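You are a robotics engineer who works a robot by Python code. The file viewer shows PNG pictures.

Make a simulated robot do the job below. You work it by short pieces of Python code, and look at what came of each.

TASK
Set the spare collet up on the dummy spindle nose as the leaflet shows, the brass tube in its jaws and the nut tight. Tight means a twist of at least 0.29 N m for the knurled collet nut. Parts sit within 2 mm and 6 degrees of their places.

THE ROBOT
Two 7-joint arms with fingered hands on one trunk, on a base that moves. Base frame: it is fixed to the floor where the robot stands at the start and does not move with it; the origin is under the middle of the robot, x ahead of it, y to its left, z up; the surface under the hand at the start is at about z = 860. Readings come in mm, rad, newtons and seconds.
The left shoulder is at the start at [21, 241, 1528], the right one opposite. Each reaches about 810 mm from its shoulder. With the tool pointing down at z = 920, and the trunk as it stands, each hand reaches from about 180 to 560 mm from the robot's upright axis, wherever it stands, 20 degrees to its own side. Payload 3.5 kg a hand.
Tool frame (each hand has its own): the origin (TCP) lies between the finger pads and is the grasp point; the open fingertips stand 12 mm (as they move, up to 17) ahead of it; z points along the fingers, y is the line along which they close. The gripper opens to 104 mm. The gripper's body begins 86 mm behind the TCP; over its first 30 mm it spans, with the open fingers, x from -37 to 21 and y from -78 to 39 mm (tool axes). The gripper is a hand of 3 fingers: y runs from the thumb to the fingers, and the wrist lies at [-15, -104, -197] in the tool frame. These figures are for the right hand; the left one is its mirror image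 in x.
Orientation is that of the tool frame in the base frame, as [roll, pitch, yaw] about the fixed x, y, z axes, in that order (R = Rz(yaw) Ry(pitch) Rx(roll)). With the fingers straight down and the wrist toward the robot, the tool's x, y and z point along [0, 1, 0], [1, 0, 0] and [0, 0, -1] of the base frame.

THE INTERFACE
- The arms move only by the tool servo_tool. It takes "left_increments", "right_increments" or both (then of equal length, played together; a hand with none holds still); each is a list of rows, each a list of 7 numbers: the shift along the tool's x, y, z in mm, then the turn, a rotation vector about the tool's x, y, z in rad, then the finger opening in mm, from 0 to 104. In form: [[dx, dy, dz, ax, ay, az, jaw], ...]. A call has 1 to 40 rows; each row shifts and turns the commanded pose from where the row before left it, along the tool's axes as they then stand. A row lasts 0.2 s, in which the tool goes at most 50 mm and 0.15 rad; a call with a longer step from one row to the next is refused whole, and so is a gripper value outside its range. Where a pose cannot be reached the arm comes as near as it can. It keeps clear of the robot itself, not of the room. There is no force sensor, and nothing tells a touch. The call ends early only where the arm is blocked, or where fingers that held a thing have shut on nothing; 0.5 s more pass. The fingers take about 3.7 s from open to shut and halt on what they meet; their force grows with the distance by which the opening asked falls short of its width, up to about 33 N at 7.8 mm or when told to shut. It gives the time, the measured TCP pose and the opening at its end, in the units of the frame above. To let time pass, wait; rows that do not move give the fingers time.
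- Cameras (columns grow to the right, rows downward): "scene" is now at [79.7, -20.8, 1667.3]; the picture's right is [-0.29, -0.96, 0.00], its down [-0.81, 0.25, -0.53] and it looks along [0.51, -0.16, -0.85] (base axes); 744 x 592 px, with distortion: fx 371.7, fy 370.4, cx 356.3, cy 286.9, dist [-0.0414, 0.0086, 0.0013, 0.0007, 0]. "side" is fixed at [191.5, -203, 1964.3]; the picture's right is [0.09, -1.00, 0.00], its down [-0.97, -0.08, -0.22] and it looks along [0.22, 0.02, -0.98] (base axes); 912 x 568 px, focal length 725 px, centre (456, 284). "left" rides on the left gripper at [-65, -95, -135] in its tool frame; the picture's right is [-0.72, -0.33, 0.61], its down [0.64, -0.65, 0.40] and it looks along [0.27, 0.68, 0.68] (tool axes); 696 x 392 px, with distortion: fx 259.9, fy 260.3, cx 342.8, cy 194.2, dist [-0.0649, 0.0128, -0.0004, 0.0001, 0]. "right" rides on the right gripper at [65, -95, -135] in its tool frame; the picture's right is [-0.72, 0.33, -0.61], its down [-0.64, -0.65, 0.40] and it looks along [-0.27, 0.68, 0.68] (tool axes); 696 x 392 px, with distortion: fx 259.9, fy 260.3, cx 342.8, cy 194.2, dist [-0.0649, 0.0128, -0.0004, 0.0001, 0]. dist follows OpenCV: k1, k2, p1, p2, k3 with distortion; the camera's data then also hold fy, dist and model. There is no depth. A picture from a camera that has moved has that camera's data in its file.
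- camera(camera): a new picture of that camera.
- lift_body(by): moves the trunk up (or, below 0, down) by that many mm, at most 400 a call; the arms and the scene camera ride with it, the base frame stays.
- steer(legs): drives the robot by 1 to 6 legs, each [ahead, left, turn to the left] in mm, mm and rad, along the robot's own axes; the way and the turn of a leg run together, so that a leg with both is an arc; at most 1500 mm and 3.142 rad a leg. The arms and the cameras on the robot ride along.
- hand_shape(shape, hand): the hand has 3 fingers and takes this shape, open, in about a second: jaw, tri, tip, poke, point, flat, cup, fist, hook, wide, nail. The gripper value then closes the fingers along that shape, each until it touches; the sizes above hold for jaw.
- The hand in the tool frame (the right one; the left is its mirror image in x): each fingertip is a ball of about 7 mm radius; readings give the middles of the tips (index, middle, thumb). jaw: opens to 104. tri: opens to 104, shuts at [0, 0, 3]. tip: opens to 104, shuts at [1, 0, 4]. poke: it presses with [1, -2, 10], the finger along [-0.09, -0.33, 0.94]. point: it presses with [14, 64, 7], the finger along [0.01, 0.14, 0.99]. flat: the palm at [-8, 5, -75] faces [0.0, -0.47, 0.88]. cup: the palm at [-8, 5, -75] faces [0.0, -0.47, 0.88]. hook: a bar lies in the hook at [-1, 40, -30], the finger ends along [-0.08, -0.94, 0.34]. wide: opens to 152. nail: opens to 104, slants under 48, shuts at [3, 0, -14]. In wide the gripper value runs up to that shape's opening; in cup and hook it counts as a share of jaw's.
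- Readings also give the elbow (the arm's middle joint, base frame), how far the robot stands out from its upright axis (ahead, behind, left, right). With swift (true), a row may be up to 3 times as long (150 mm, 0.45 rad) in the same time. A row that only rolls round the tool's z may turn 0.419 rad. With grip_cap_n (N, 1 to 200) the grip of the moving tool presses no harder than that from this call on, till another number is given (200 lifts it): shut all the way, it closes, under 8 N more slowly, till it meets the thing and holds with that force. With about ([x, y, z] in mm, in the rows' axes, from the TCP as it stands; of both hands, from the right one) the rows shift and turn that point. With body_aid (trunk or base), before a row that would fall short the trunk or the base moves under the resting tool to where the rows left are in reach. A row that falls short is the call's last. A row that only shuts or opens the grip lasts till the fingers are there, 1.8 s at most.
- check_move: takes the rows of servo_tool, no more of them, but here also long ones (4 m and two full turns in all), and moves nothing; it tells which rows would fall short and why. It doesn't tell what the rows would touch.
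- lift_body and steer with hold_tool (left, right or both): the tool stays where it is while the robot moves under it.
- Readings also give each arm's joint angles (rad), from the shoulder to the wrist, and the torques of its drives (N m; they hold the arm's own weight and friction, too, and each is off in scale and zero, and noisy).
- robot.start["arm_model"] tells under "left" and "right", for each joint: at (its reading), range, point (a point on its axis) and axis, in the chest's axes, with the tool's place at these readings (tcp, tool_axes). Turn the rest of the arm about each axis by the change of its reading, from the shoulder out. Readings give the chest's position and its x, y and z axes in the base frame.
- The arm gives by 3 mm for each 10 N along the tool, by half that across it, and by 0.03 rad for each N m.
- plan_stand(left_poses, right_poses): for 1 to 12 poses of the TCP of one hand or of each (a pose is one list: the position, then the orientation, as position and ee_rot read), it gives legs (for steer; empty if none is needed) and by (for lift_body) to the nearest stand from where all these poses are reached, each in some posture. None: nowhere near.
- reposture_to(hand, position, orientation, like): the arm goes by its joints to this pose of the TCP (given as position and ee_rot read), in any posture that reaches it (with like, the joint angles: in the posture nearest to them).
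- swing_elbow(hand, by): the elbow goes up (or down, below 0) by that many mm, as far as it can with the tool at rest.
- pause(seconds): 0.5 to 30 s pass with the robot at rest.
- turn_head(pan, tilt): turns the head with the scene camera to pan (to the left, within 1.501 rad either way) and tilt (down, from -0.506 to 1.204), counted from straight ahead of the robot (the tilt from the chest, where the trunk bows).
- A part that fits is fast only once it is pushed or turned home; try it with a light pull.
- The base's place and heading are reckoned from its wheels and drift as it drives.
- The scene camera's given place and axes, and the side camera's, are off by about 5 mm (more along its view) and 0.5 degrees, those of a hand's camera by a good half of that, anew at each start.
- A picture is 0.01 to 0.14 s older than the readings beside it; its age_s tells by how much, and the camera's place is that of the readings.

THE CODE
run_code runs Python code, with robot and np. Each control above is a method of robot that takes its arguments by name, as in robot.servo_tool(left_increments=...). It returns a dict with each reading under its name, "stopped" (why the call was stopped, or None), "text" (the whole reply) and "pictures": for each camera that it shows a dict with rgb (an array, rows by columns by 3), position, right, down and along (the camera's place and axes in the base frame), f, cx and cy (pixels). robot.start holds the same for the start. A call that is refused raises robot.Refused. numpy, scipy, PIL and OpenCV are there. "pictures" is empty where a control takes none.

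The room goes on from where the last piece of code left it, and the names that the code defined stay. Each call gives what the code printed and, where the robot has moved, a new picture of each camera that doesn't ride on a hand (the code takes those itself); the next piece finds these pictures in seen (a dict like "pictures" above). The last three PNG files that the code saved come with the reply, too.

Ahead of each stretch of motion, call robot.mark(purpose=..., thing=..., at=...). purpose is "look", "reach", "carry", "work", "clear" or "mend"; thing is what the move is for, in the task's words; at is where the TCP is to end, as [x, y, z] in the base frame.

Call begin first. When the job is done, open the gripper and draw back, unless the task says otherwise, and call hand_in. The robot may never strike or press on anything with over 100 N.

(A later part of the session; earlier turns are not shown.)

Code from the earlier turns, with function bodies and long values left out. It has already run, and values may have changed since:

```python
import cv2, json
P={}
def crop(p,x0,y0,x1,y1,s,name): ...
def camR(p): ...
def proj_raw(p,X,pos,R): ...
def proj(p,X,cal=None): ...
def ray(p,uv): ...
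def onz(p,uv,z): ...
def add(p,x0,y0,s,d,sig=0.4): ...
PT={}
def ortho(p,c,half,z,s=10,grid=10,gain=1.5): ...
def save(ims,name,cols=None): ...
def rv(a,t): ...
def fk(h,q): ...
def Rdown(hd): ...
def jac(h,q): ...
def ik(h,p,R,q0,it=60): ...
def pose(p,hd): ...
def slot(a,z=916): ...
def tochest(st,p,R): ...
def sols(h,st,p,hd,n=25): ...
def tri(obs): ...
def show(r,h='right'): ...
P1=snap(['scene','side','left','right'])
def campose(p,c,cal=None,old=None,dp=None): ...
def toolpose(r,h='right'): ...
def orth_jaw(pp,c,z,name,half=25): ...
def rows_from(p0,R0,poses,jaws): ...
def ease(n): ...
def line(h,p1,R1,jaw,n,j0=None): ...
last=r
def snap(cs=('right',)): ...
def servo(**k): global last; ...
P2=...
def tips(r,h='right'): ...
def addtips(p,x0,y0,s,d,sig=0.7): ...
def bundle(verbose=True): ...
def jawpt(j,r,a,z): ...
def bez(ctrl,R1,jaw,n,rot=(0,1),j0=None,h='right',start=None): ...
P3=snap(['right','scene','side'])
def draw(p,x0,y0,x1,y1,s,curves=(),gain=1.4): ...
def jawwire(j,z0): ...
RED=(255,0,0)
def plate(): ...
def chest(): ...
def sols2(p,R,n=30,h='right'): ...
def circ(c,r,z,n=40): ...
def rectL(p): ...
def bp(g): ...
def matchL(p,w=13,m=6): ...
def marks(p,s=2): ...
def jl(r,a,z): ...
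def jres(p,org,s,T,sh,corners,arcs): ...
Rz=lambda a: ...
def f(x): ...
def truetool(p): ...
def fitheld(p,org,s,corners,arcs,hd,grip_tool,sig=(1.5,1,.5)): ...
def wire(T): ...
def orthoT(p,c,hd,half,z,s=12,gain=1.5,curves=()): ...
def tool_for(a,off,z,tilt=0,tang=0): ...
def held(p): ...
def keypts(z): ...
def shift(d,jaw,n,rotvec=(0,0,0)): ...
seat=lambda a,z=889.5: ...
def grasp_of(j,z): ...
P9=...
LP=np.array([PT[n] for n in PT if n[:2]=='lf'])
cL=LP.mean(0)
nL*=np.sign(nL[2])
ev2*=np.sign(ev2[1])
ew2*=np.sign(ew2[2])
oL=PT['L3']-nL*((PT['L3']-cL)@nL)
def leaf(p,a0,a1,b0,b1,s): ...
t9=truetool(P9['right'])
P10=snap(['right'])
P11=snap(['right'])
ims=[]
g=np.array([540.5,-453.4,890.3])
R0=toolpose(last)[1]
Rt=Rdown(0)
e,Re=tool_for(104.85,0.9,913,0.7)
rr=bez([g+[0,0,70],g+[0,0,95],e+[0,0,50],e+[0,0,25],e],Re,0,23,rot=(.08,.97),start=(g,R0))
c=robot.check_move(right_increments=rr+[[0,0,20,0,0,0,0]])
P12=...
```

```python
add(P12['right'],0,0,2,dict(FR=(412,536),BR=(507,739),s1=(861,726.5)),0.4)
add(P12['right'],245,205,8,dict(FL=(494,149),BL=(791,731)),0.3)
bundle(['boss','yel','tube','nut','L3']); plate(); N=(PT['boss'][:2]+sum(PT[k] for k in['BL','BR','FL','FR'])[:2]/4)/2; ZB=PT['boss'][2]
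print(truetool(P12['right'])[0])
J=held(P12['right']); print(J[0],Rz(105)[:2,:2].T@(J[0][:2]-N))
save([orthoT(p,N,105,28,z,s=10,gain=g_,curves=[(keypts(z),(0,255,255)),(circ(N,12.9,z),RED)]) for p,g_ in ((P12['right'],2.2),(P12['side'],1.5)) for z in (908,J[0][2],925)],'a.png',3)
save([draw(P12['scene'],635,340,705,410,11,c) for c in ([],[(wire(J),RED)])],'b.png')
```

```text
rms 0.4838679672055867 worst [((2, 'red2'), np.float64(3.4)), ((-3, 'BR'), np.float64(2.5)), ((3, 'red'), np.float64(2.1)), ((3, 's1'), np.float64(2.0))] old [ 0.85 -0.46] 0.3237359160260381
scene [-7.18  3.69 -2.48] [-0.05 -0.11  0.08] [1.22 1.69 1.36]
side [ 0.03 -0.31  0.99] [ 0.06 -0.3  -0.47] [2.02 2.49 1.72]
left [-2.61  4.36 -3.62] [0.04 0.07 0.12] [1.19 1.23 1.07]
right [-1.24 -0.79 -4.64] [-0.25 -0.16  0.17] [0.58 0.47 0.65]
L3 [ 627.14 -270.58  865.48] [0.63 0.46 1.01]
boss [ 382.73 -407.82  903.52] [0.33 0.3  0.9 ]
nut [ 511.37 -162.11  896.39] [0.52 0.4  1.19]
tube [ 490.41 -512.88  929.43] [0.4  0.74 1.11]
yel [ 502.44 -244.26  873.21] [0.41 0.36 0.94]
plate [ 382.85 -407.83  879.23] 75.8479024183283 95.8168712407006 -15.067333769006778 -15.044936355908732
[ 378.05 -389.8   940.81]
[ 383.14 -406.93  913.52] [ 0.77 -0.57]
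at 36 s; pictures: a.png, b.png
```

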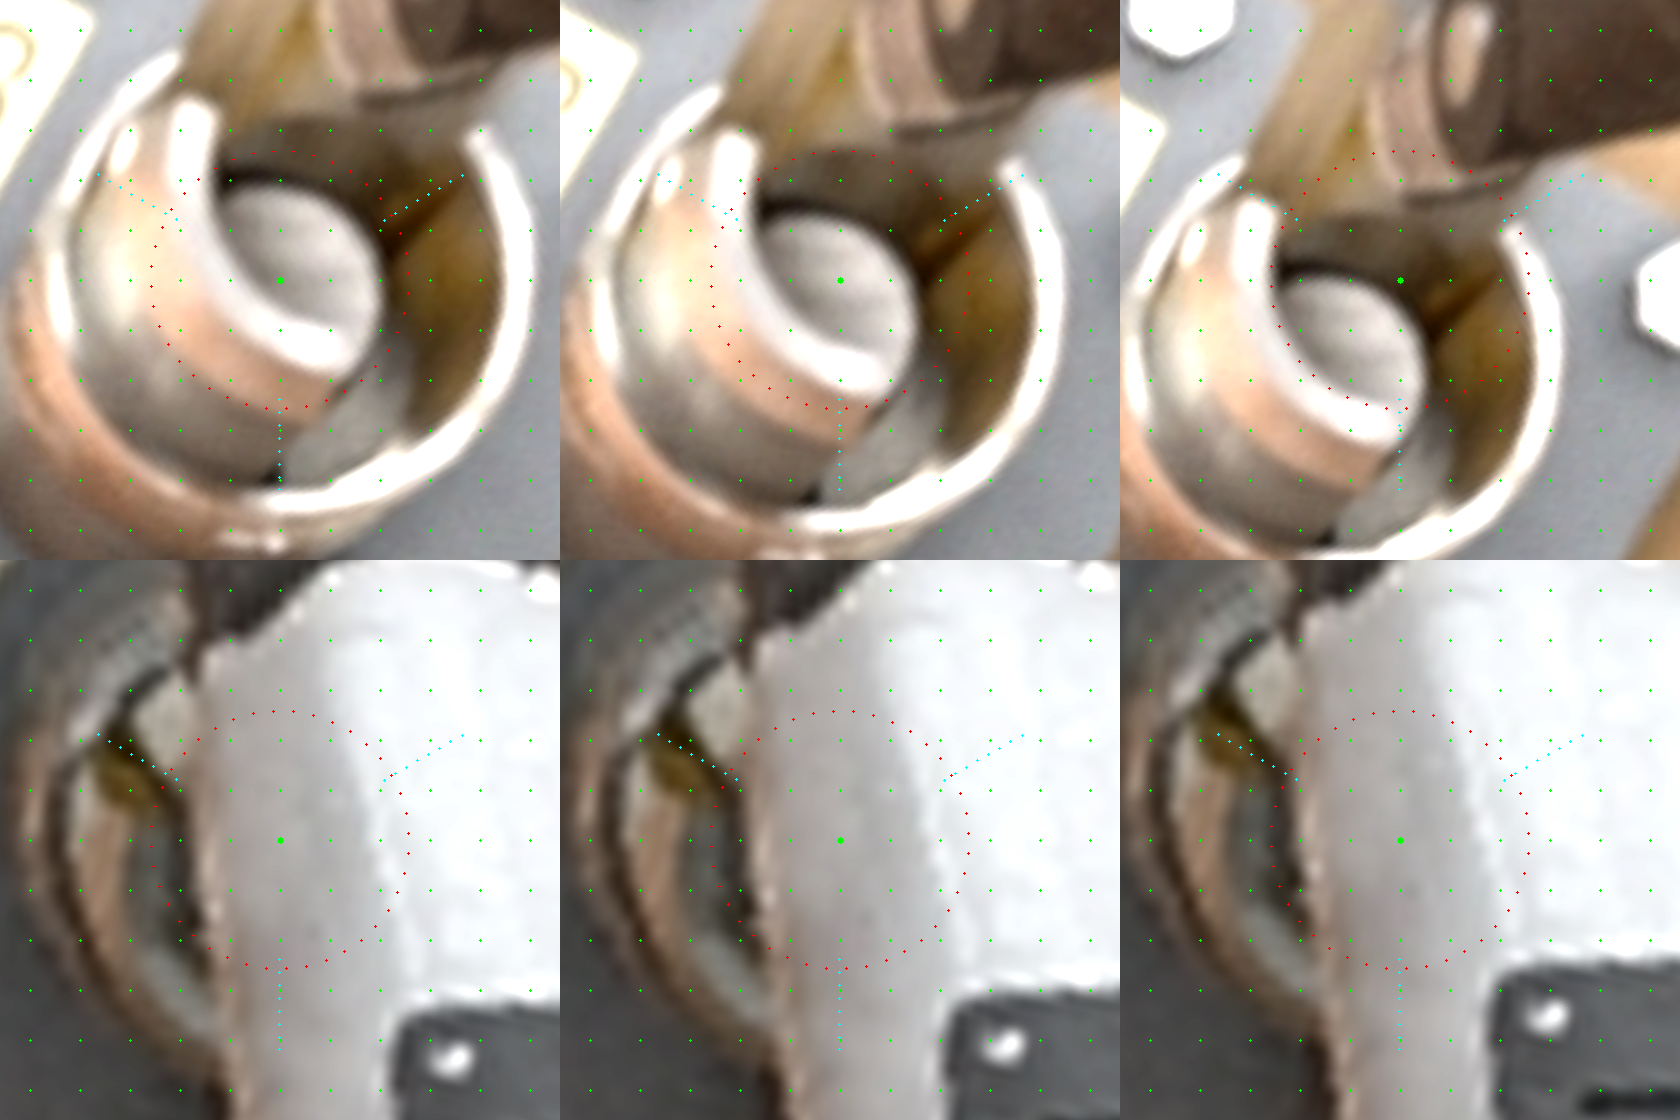

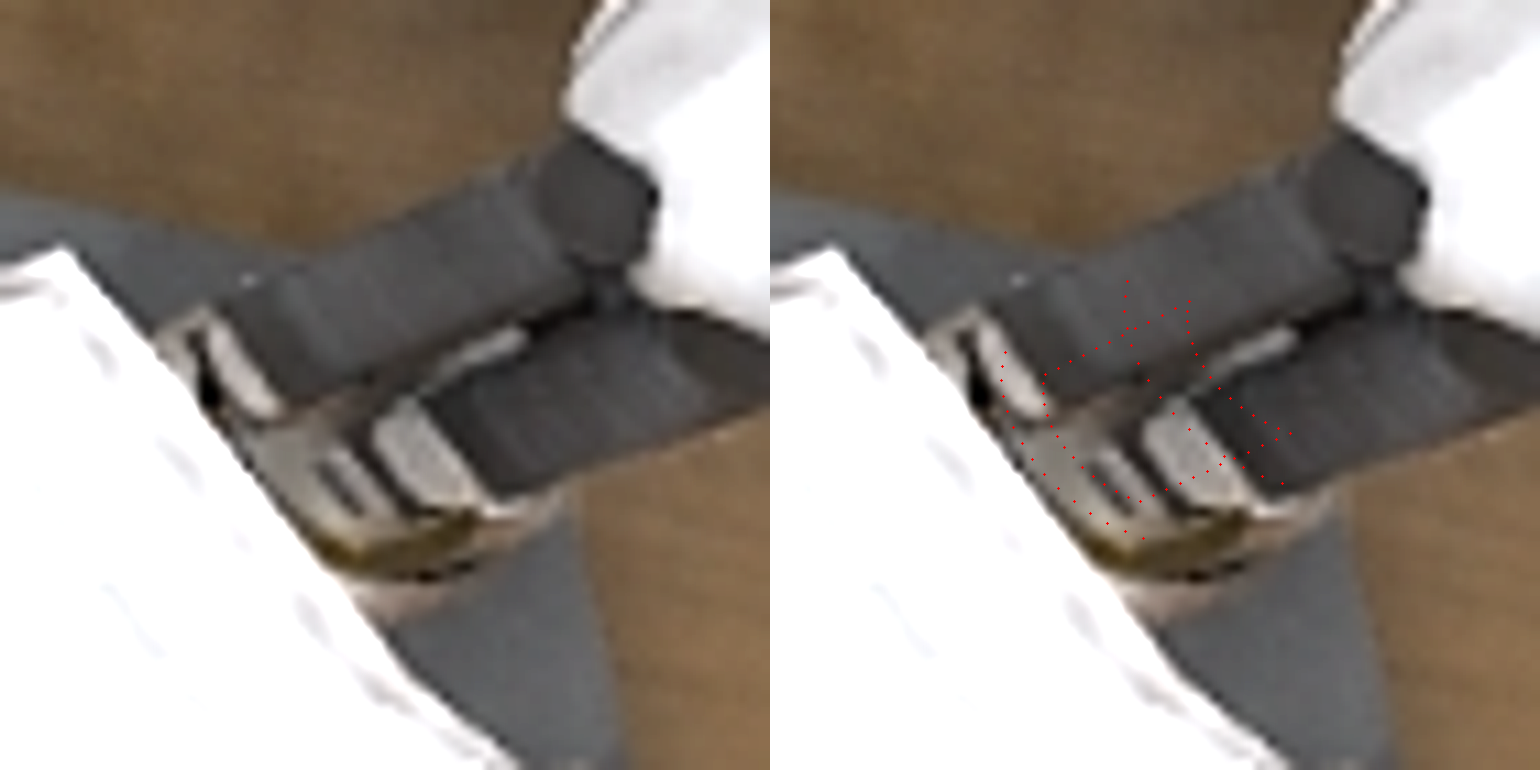

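```python
p,R=toolpose(last); d=Rz(105)@[0.0,0.45,0]
servo(right_increments=bez([p+d+[0,0,-3],p+d+[0,0,-6],p+d+[0,0,-20]],R,0,7))
P13=snap(['right','side'])
save([draw(P13['right'],255,185,375,315,7,gain=1.8),draw(P13['side'],580,295,640,360,14)],'a.png')
```

```text
t 37.3 stopped None
right [378.3, -390.8, 921.5] hd 105.0 z [-0.01, 0.014, -1.0] gap 0.0 tips [[6.2, 6.8, 5.3], [-11.1, 7.4, 3.2], [0.1, -9.0, 3.4]]
 q [-0.703, 0.916, 0.588, 1.347, 1.695, -1.623, -2.21] tau [-1.14, 8.71, 4.73, 2.55, 0.69, -0.52, -0.03] elbow [177.7, -386.6, 1223.0]
at 37 s; pictures: scene, side, a.png
```

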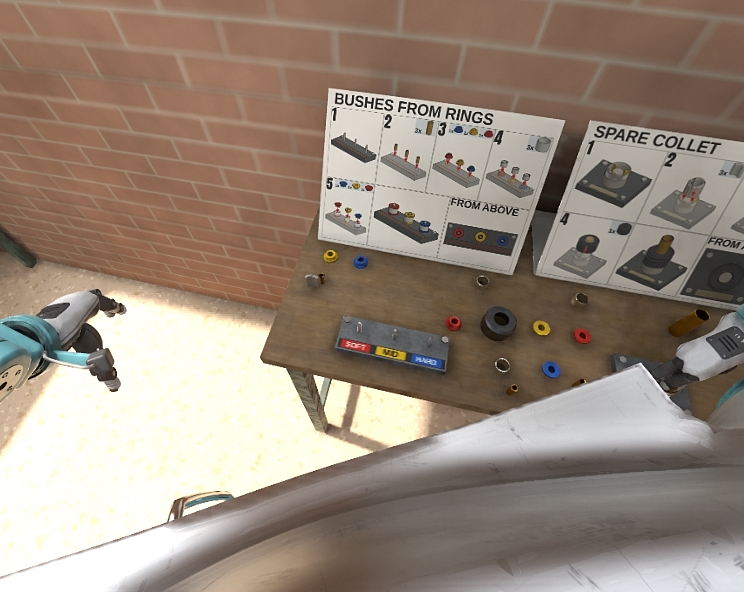

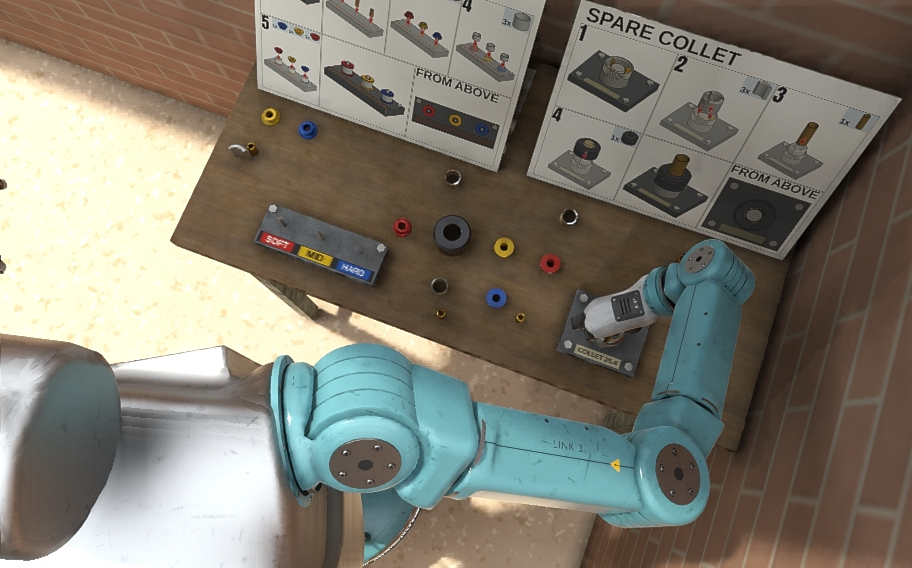

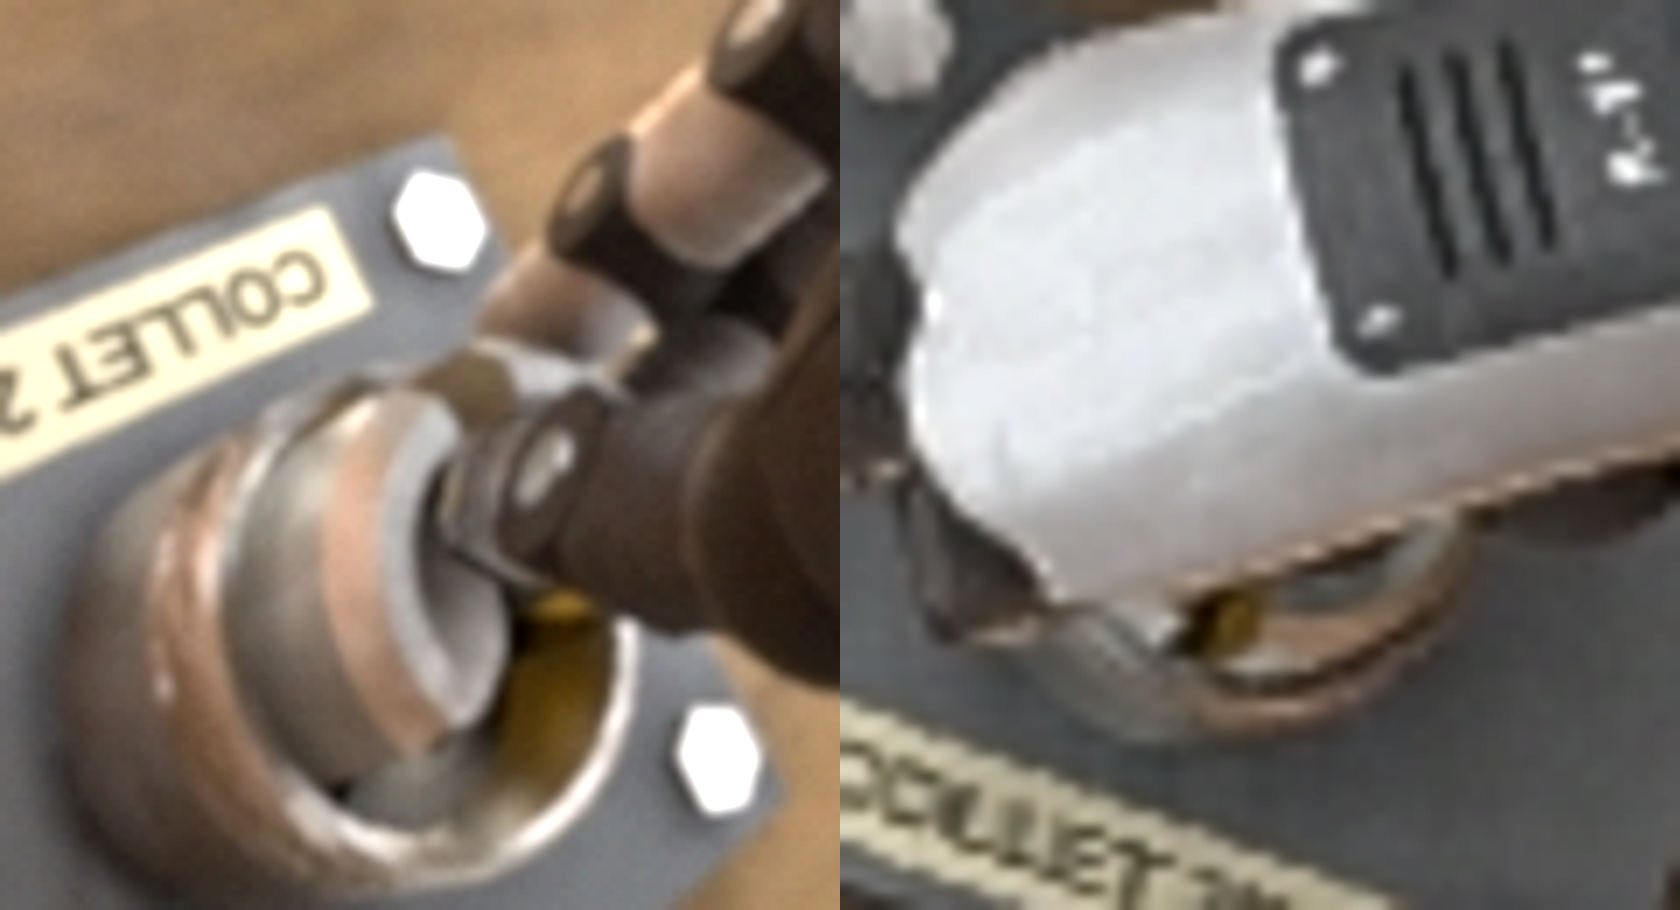

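```python
robot.mark(purpose='clear',thing='collet jaw',at=[378,-390,921])
servo(right_increments=[[0,0,0,0,0,0,13]])
P14=snap(['right','side','scene'])
save([draw(P14['right'],255,185,375,315,7,gain=1.8),draw(P14['side'],580,295,640,360,14)],'a.png')
cC=onz(P['side'],(236,146),895)-Rz(-6)@[16,0,0]; print(cC,PT['b3'],Rz(-6).T@(PT['b3']-cC))
save([orthoT(p,cC+Rz(-6)@[10,-10,0],-6,27,z,s=8,gain=1.3) for z in (895,PT['b3'][2],863.3) for p in (P14['side'],P1['left'],P14['scene'],P1['right'])],'b.png',4)
```

```text
t 38.5 stopped None
right [375.9, -390.7, 921.3] hd 105.0 z [-0.01, 0.015, -1.0] gap 12.7 tips [[7.3, 14.4, 4.4], [-11.0, 13.5, 3.8], [-0.6, -15.1, 3.3]]
 q [-0.703, 0.915, 0.588, 1.349, 1.695, -1.623, -2.208] tau [-1.31, 9.41, 5.0, 1.7, 0.37, -0.48, -0.06] elbow [177.7, -386.6, 1223.0]
[605.01 192.48 895.  ] [627.14 171.15 886.29] [ 24.24 -18.9   -8.71]
at 39 s; pictures: scene, side, a.png, b.png
```

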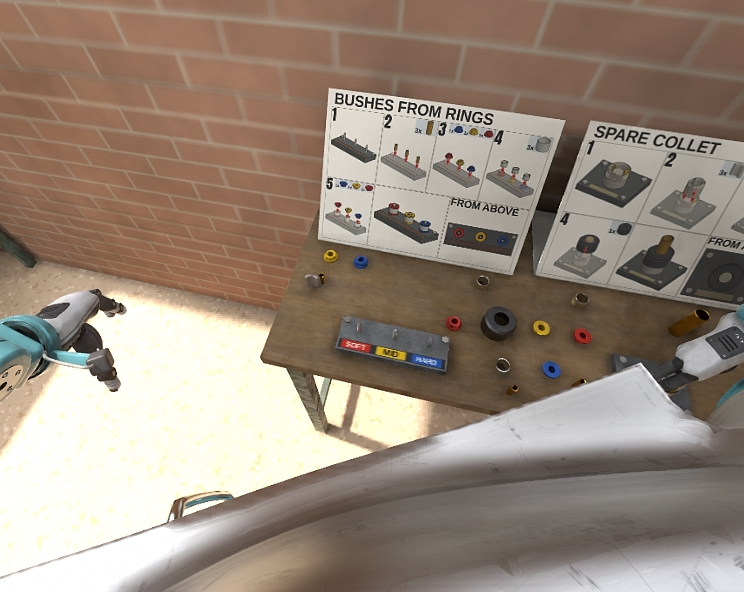

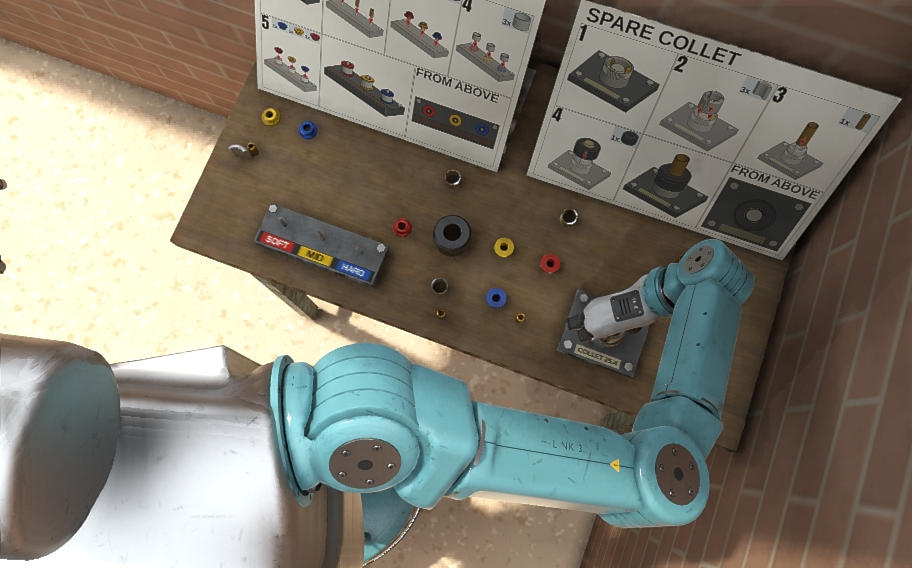

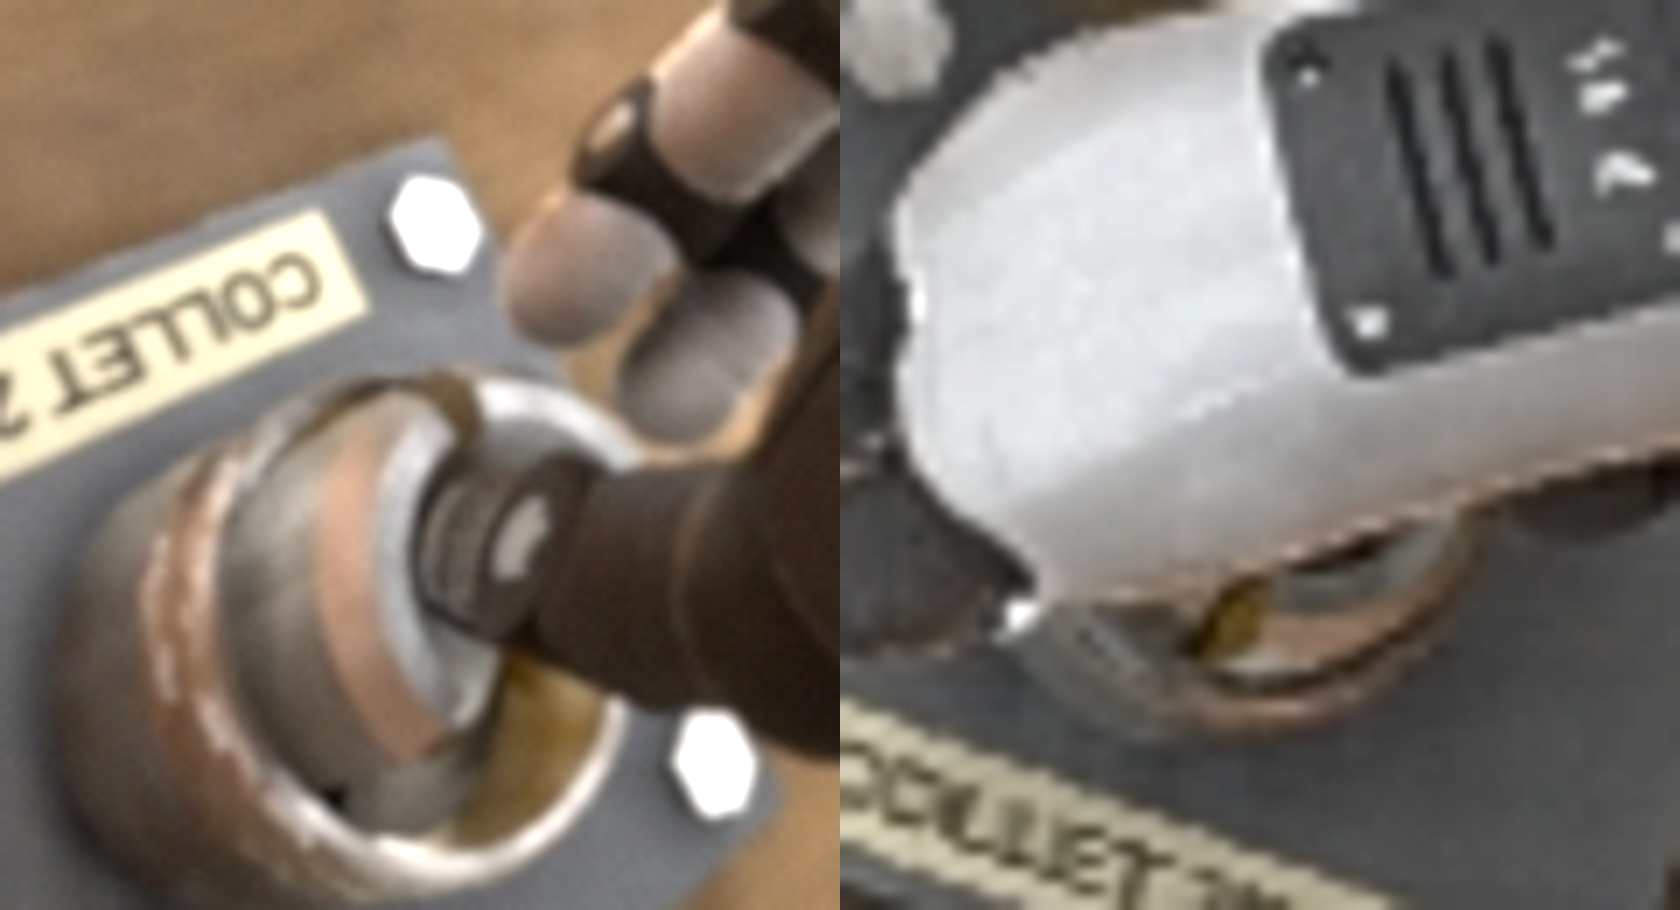

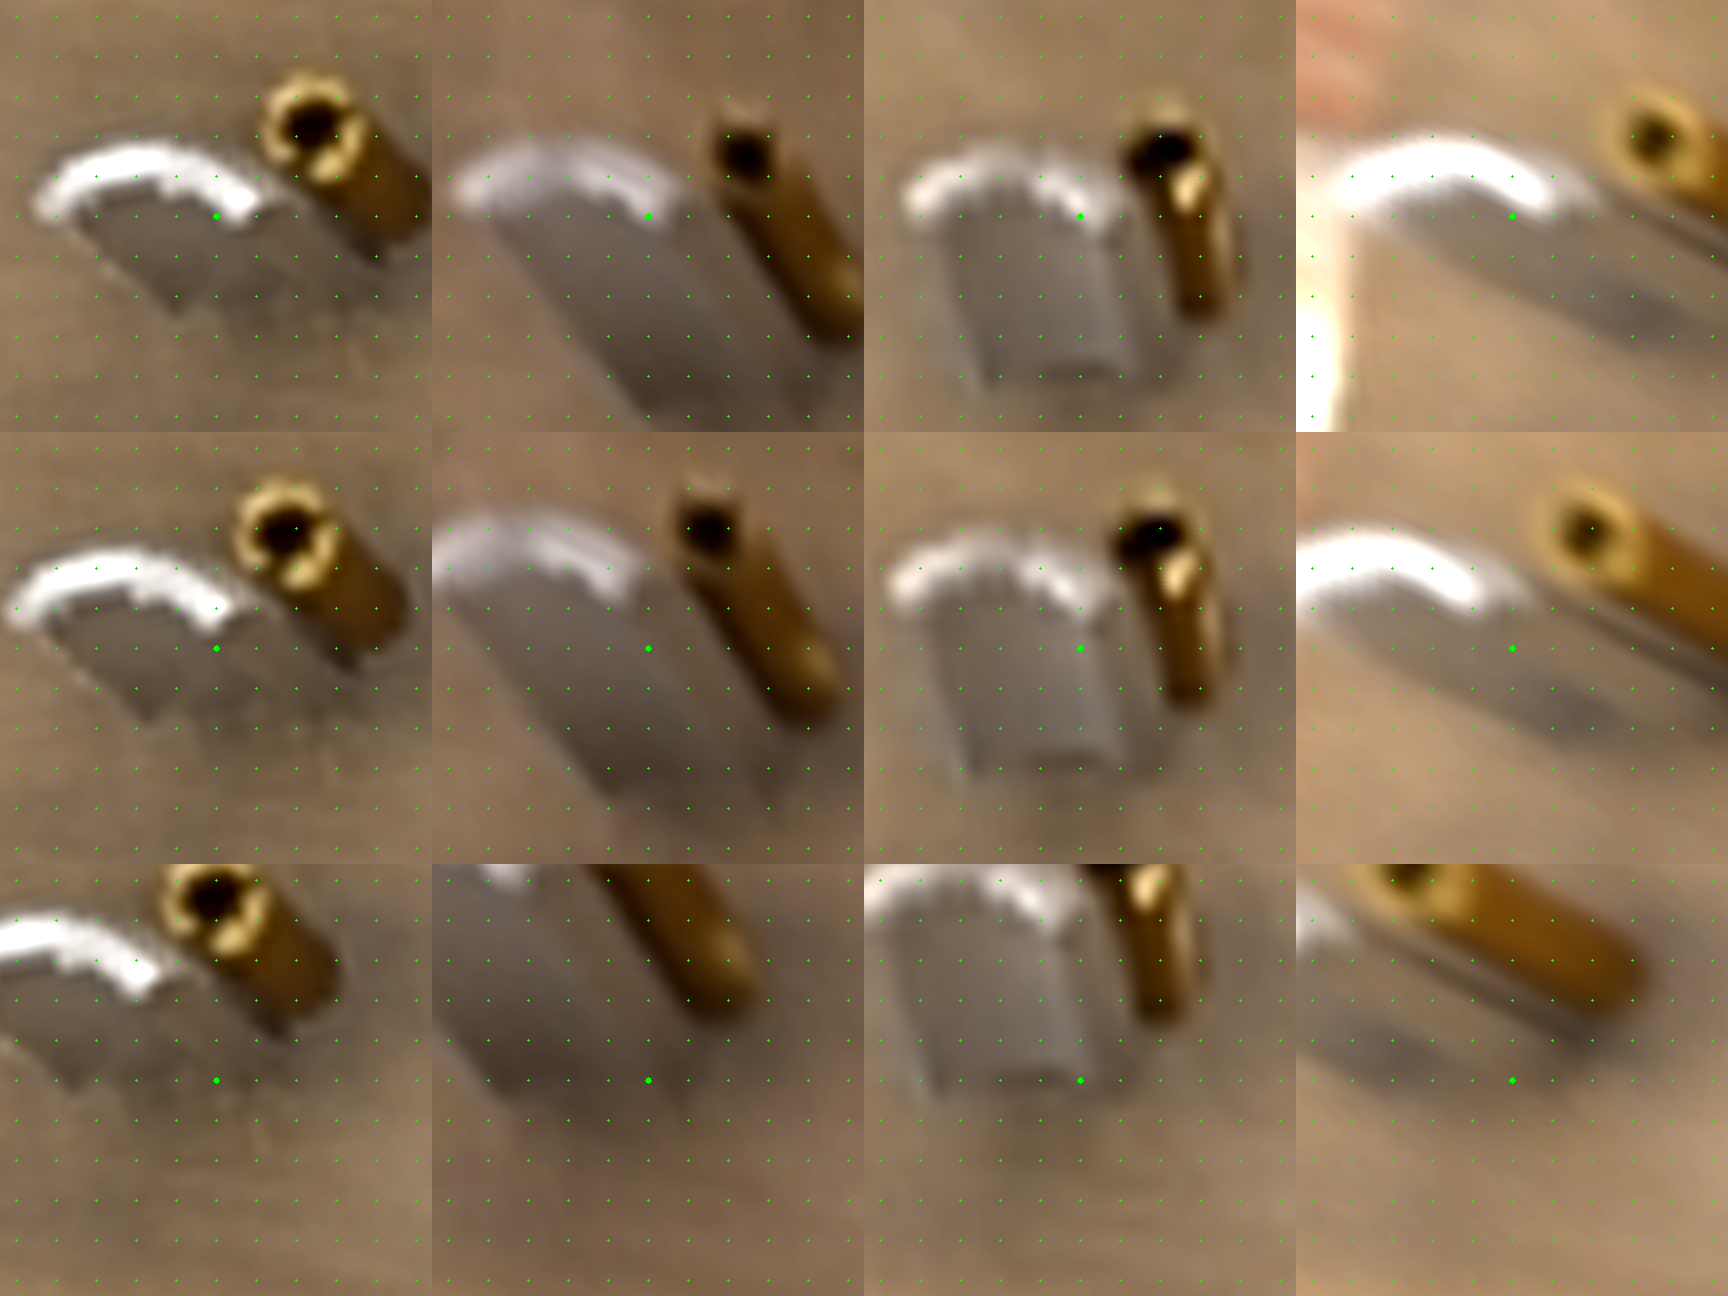

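```python
JC=np.r_[(cC+Rz(-6)@[0.3,-0.8,0])[:2],-7.5]; HC=13.5
e=np.r_[JC[:2],916]+Rdown(HC)@[0.4,17.0,0]; print(e)
p0=np.array([377.4,-390.2,921.0])
rr=bez([p0+[0,0,45],p0+[0,0,60],p0+[0,0,65],p0+[0,0,70],e+[0,0,75],e+[0,0,45],e+[0,0,25],e],Rdown(HC),19,27,rot=(.06,.95),start=(p0,toolpose(last)[1]))
for r_ in rr[:5]: r_[6]=13
print(np.linalg.norm(np.array(rr)[:,3:6],axis=1).max(),np.linalg.norm(np.array(rr)[:,:3],axis=1).max(),np.array(rr)[:5])
c=robot.check_move(right_increments=rr+[[0,0,27,0,0,0,19]]); print(c['text'])
if 'short' not in c['text']:
    robot.mark(purpose='reach',thing='collet jaw',at=(e-[0,0,25.5]).tolist())
    servo(right_increments=rr)
    P15=snap(['right','side','scene'])
    save(marks(P15['right']),'a.png')
    save([orthoT(P15['right'],JC[:2]+(Rz(HC)@[12,0,0])[:2],HC,32,z,s=9,gain=1.3) for z in (895.3,886.3,863.3)],'b.png'); print(truetool(P15['right'])[0])
    save([orthoT(p,N,-15,28,z,s=10,gain=1.3,curves=[(circ(N,12.9,z,60),RED),(keypts(z),(0,255,255))]) for p in (P15['side'],P15['scene']) for z in (908,925)],'c.png',2)
```

```text
[621.66 196.01 916.  ]
0.09295981294801012 36.375941161830475 [[  0.06   0.17  -9.46   0.     0.     0.    13.  ]
 [  0.04   0.27 -12.76   0.     0.     0.    13.  ]
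 [ -0.9    1.57 -15.85   0.     0.     0.    13.  ]
 [ -7.89  10.58 -12.82   0.    -0.     0.04  13.  ]
 [-12.36  17.54  -5.04   0.    -0.     0.06  13.  ]]
every row is in reach
right fingertips at the last pose, as now bent (base frame): [[634.0, 205.0, 887.0], [637.0, 188.0, 887.0], [607.0, 192.0, 888.0]]
t 44.3 stopped None
right [621.5, 197.5, 918.2] hd 13.4 z [0.0, 0.001, -1.0] gap 17.9 tips [[6.7, 16.8, 4.4], [-11.1, 15.5, 4.3], [-0.2, -17.1, 3.3]]
 q [0.52, 0.026, -0.74, 1.356, -0.11, -1.234, 0.799] tau [10.38, -3.06, 2.25, 5.21, -0.4, 0.51, -0.02] elbow [361.6, -67.3, 1105.1]
[620.99 196.56 916.75]
at 44 s; pictures: scene, side, a.png, b.png, c.png
```

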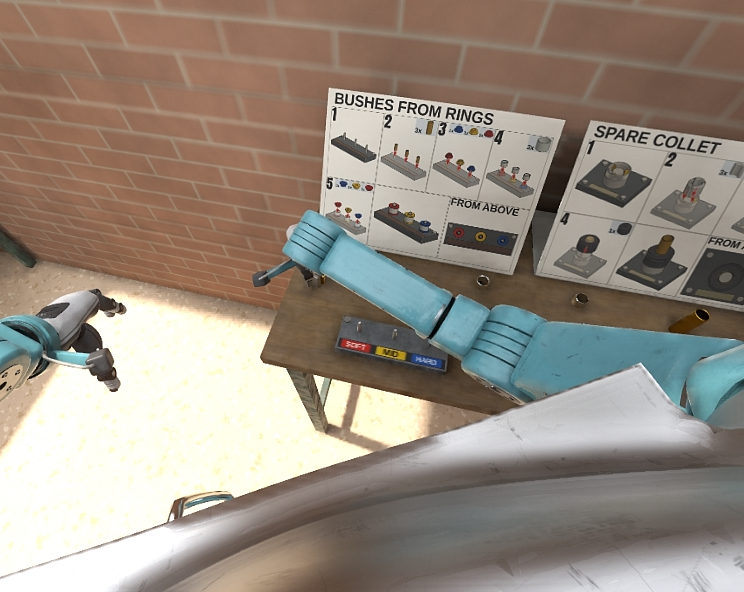

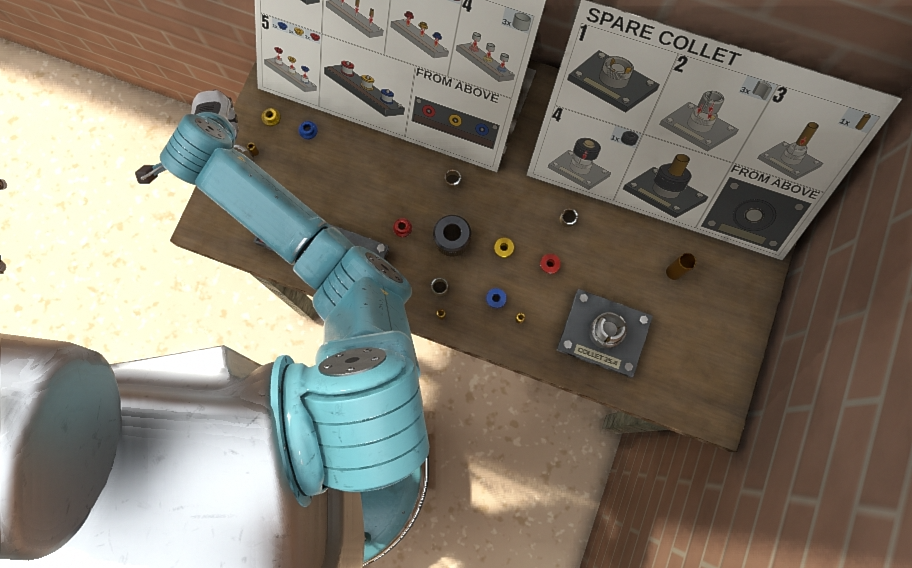

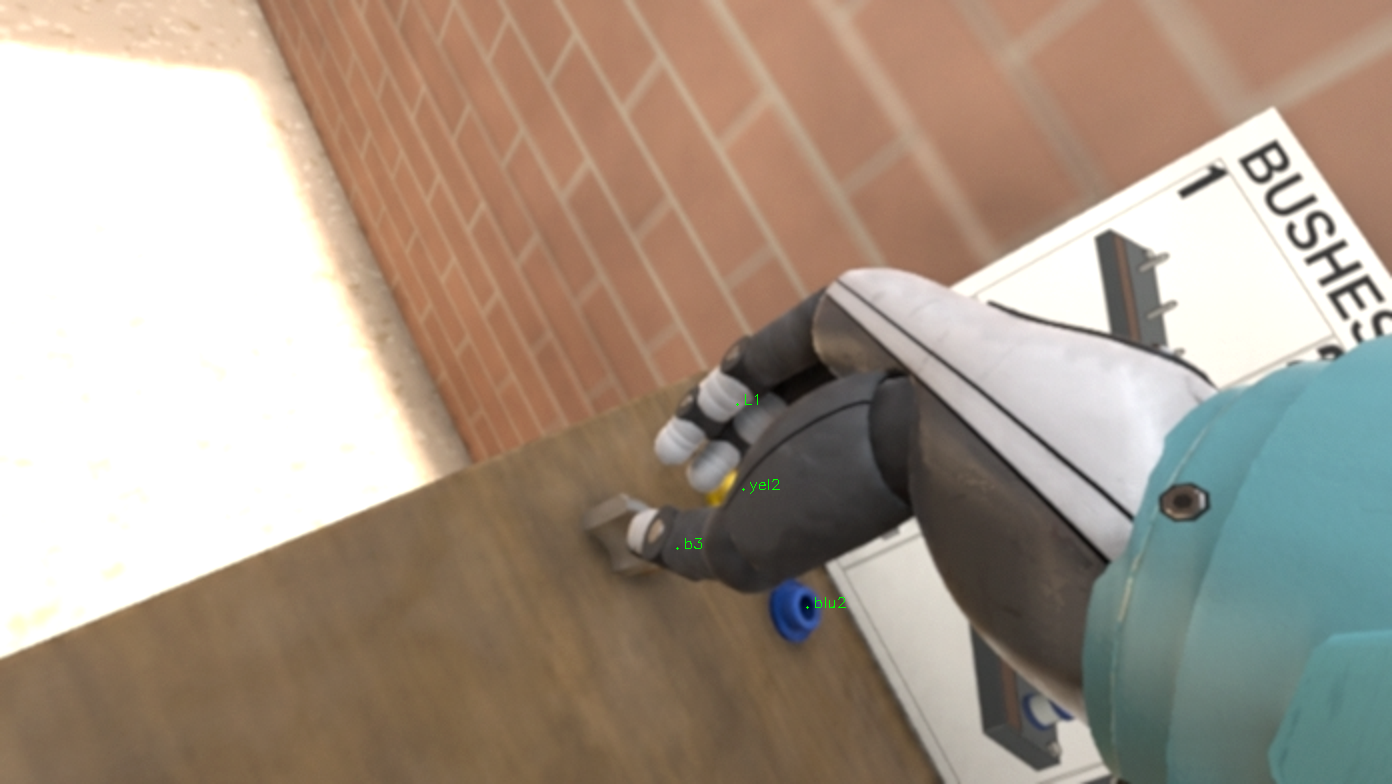

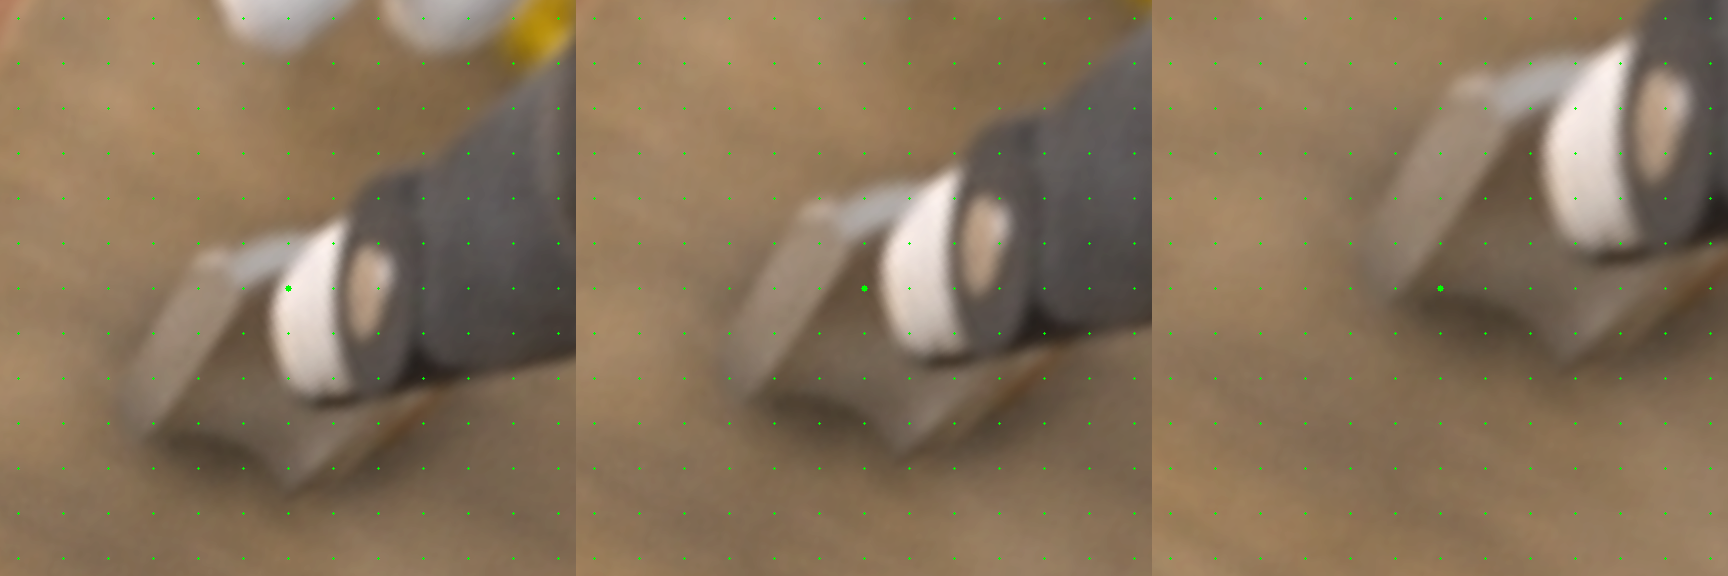

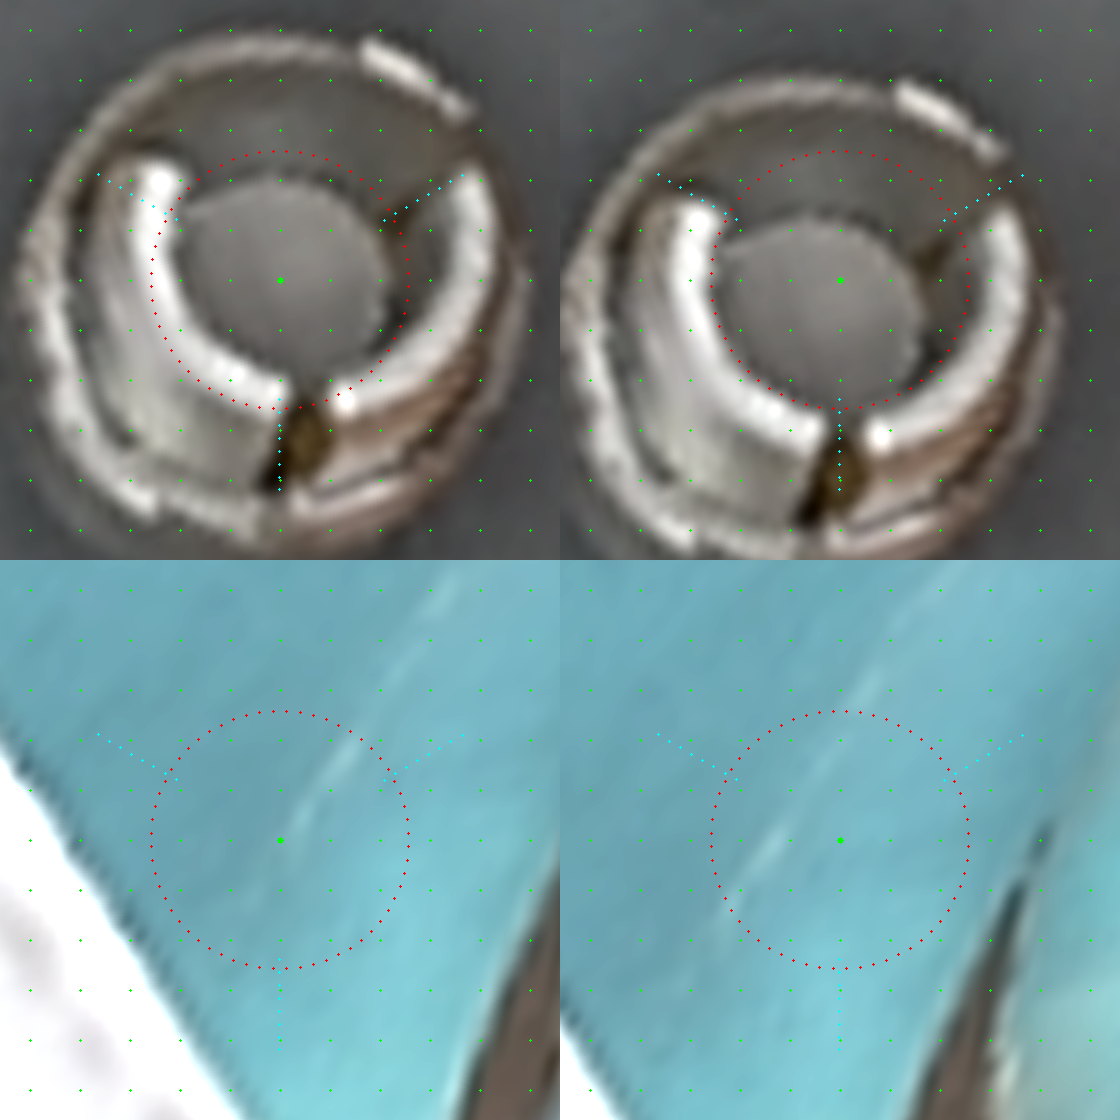

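```python
p,R=toolpose(last); d=np.array([-0.2,-1.2,0])
servo(right_increments=bez([p+d+[0,0,-8],p+d+[0,0,-26.4]],R,19,6))
P16=snap(['right','side','scene'])
t=truetool(P16['right'])[0]; print(t)
save([orthoT(P16['right'],t,HC,22,t[2]+dz,s=14,gain=1.3) for dz in (5,-27)],'a.png')
save([draw(P16['side'],210,115,280,175,12,gain=1.2),draw(P16['scene'],285,245,355,305,12,gain=1.2)],'b.png')
```

```text
t 45.7 stopped None
right [620.9, 194.8, 891.4] hd 13.4 z [0.002, 0.004, -1.0] gap 17.9 tips [[6.7, 16.8, 4.4], [-11.1, 15.5, 4.3], [-0.2, -17.1, 3.3]]
 q [0.504, 0.019, -0.744, 1.276, -0.133, -1.147, 0.82] tau [10.35, -2.99, 1.9, 5.31, -0.39, 0.48, -0.03] elbow [355.6, -70.8, 1102.5]
[621.08 194.36 890.5 ]
at 46 s; pictures: scene, side, a.png, b.png
```

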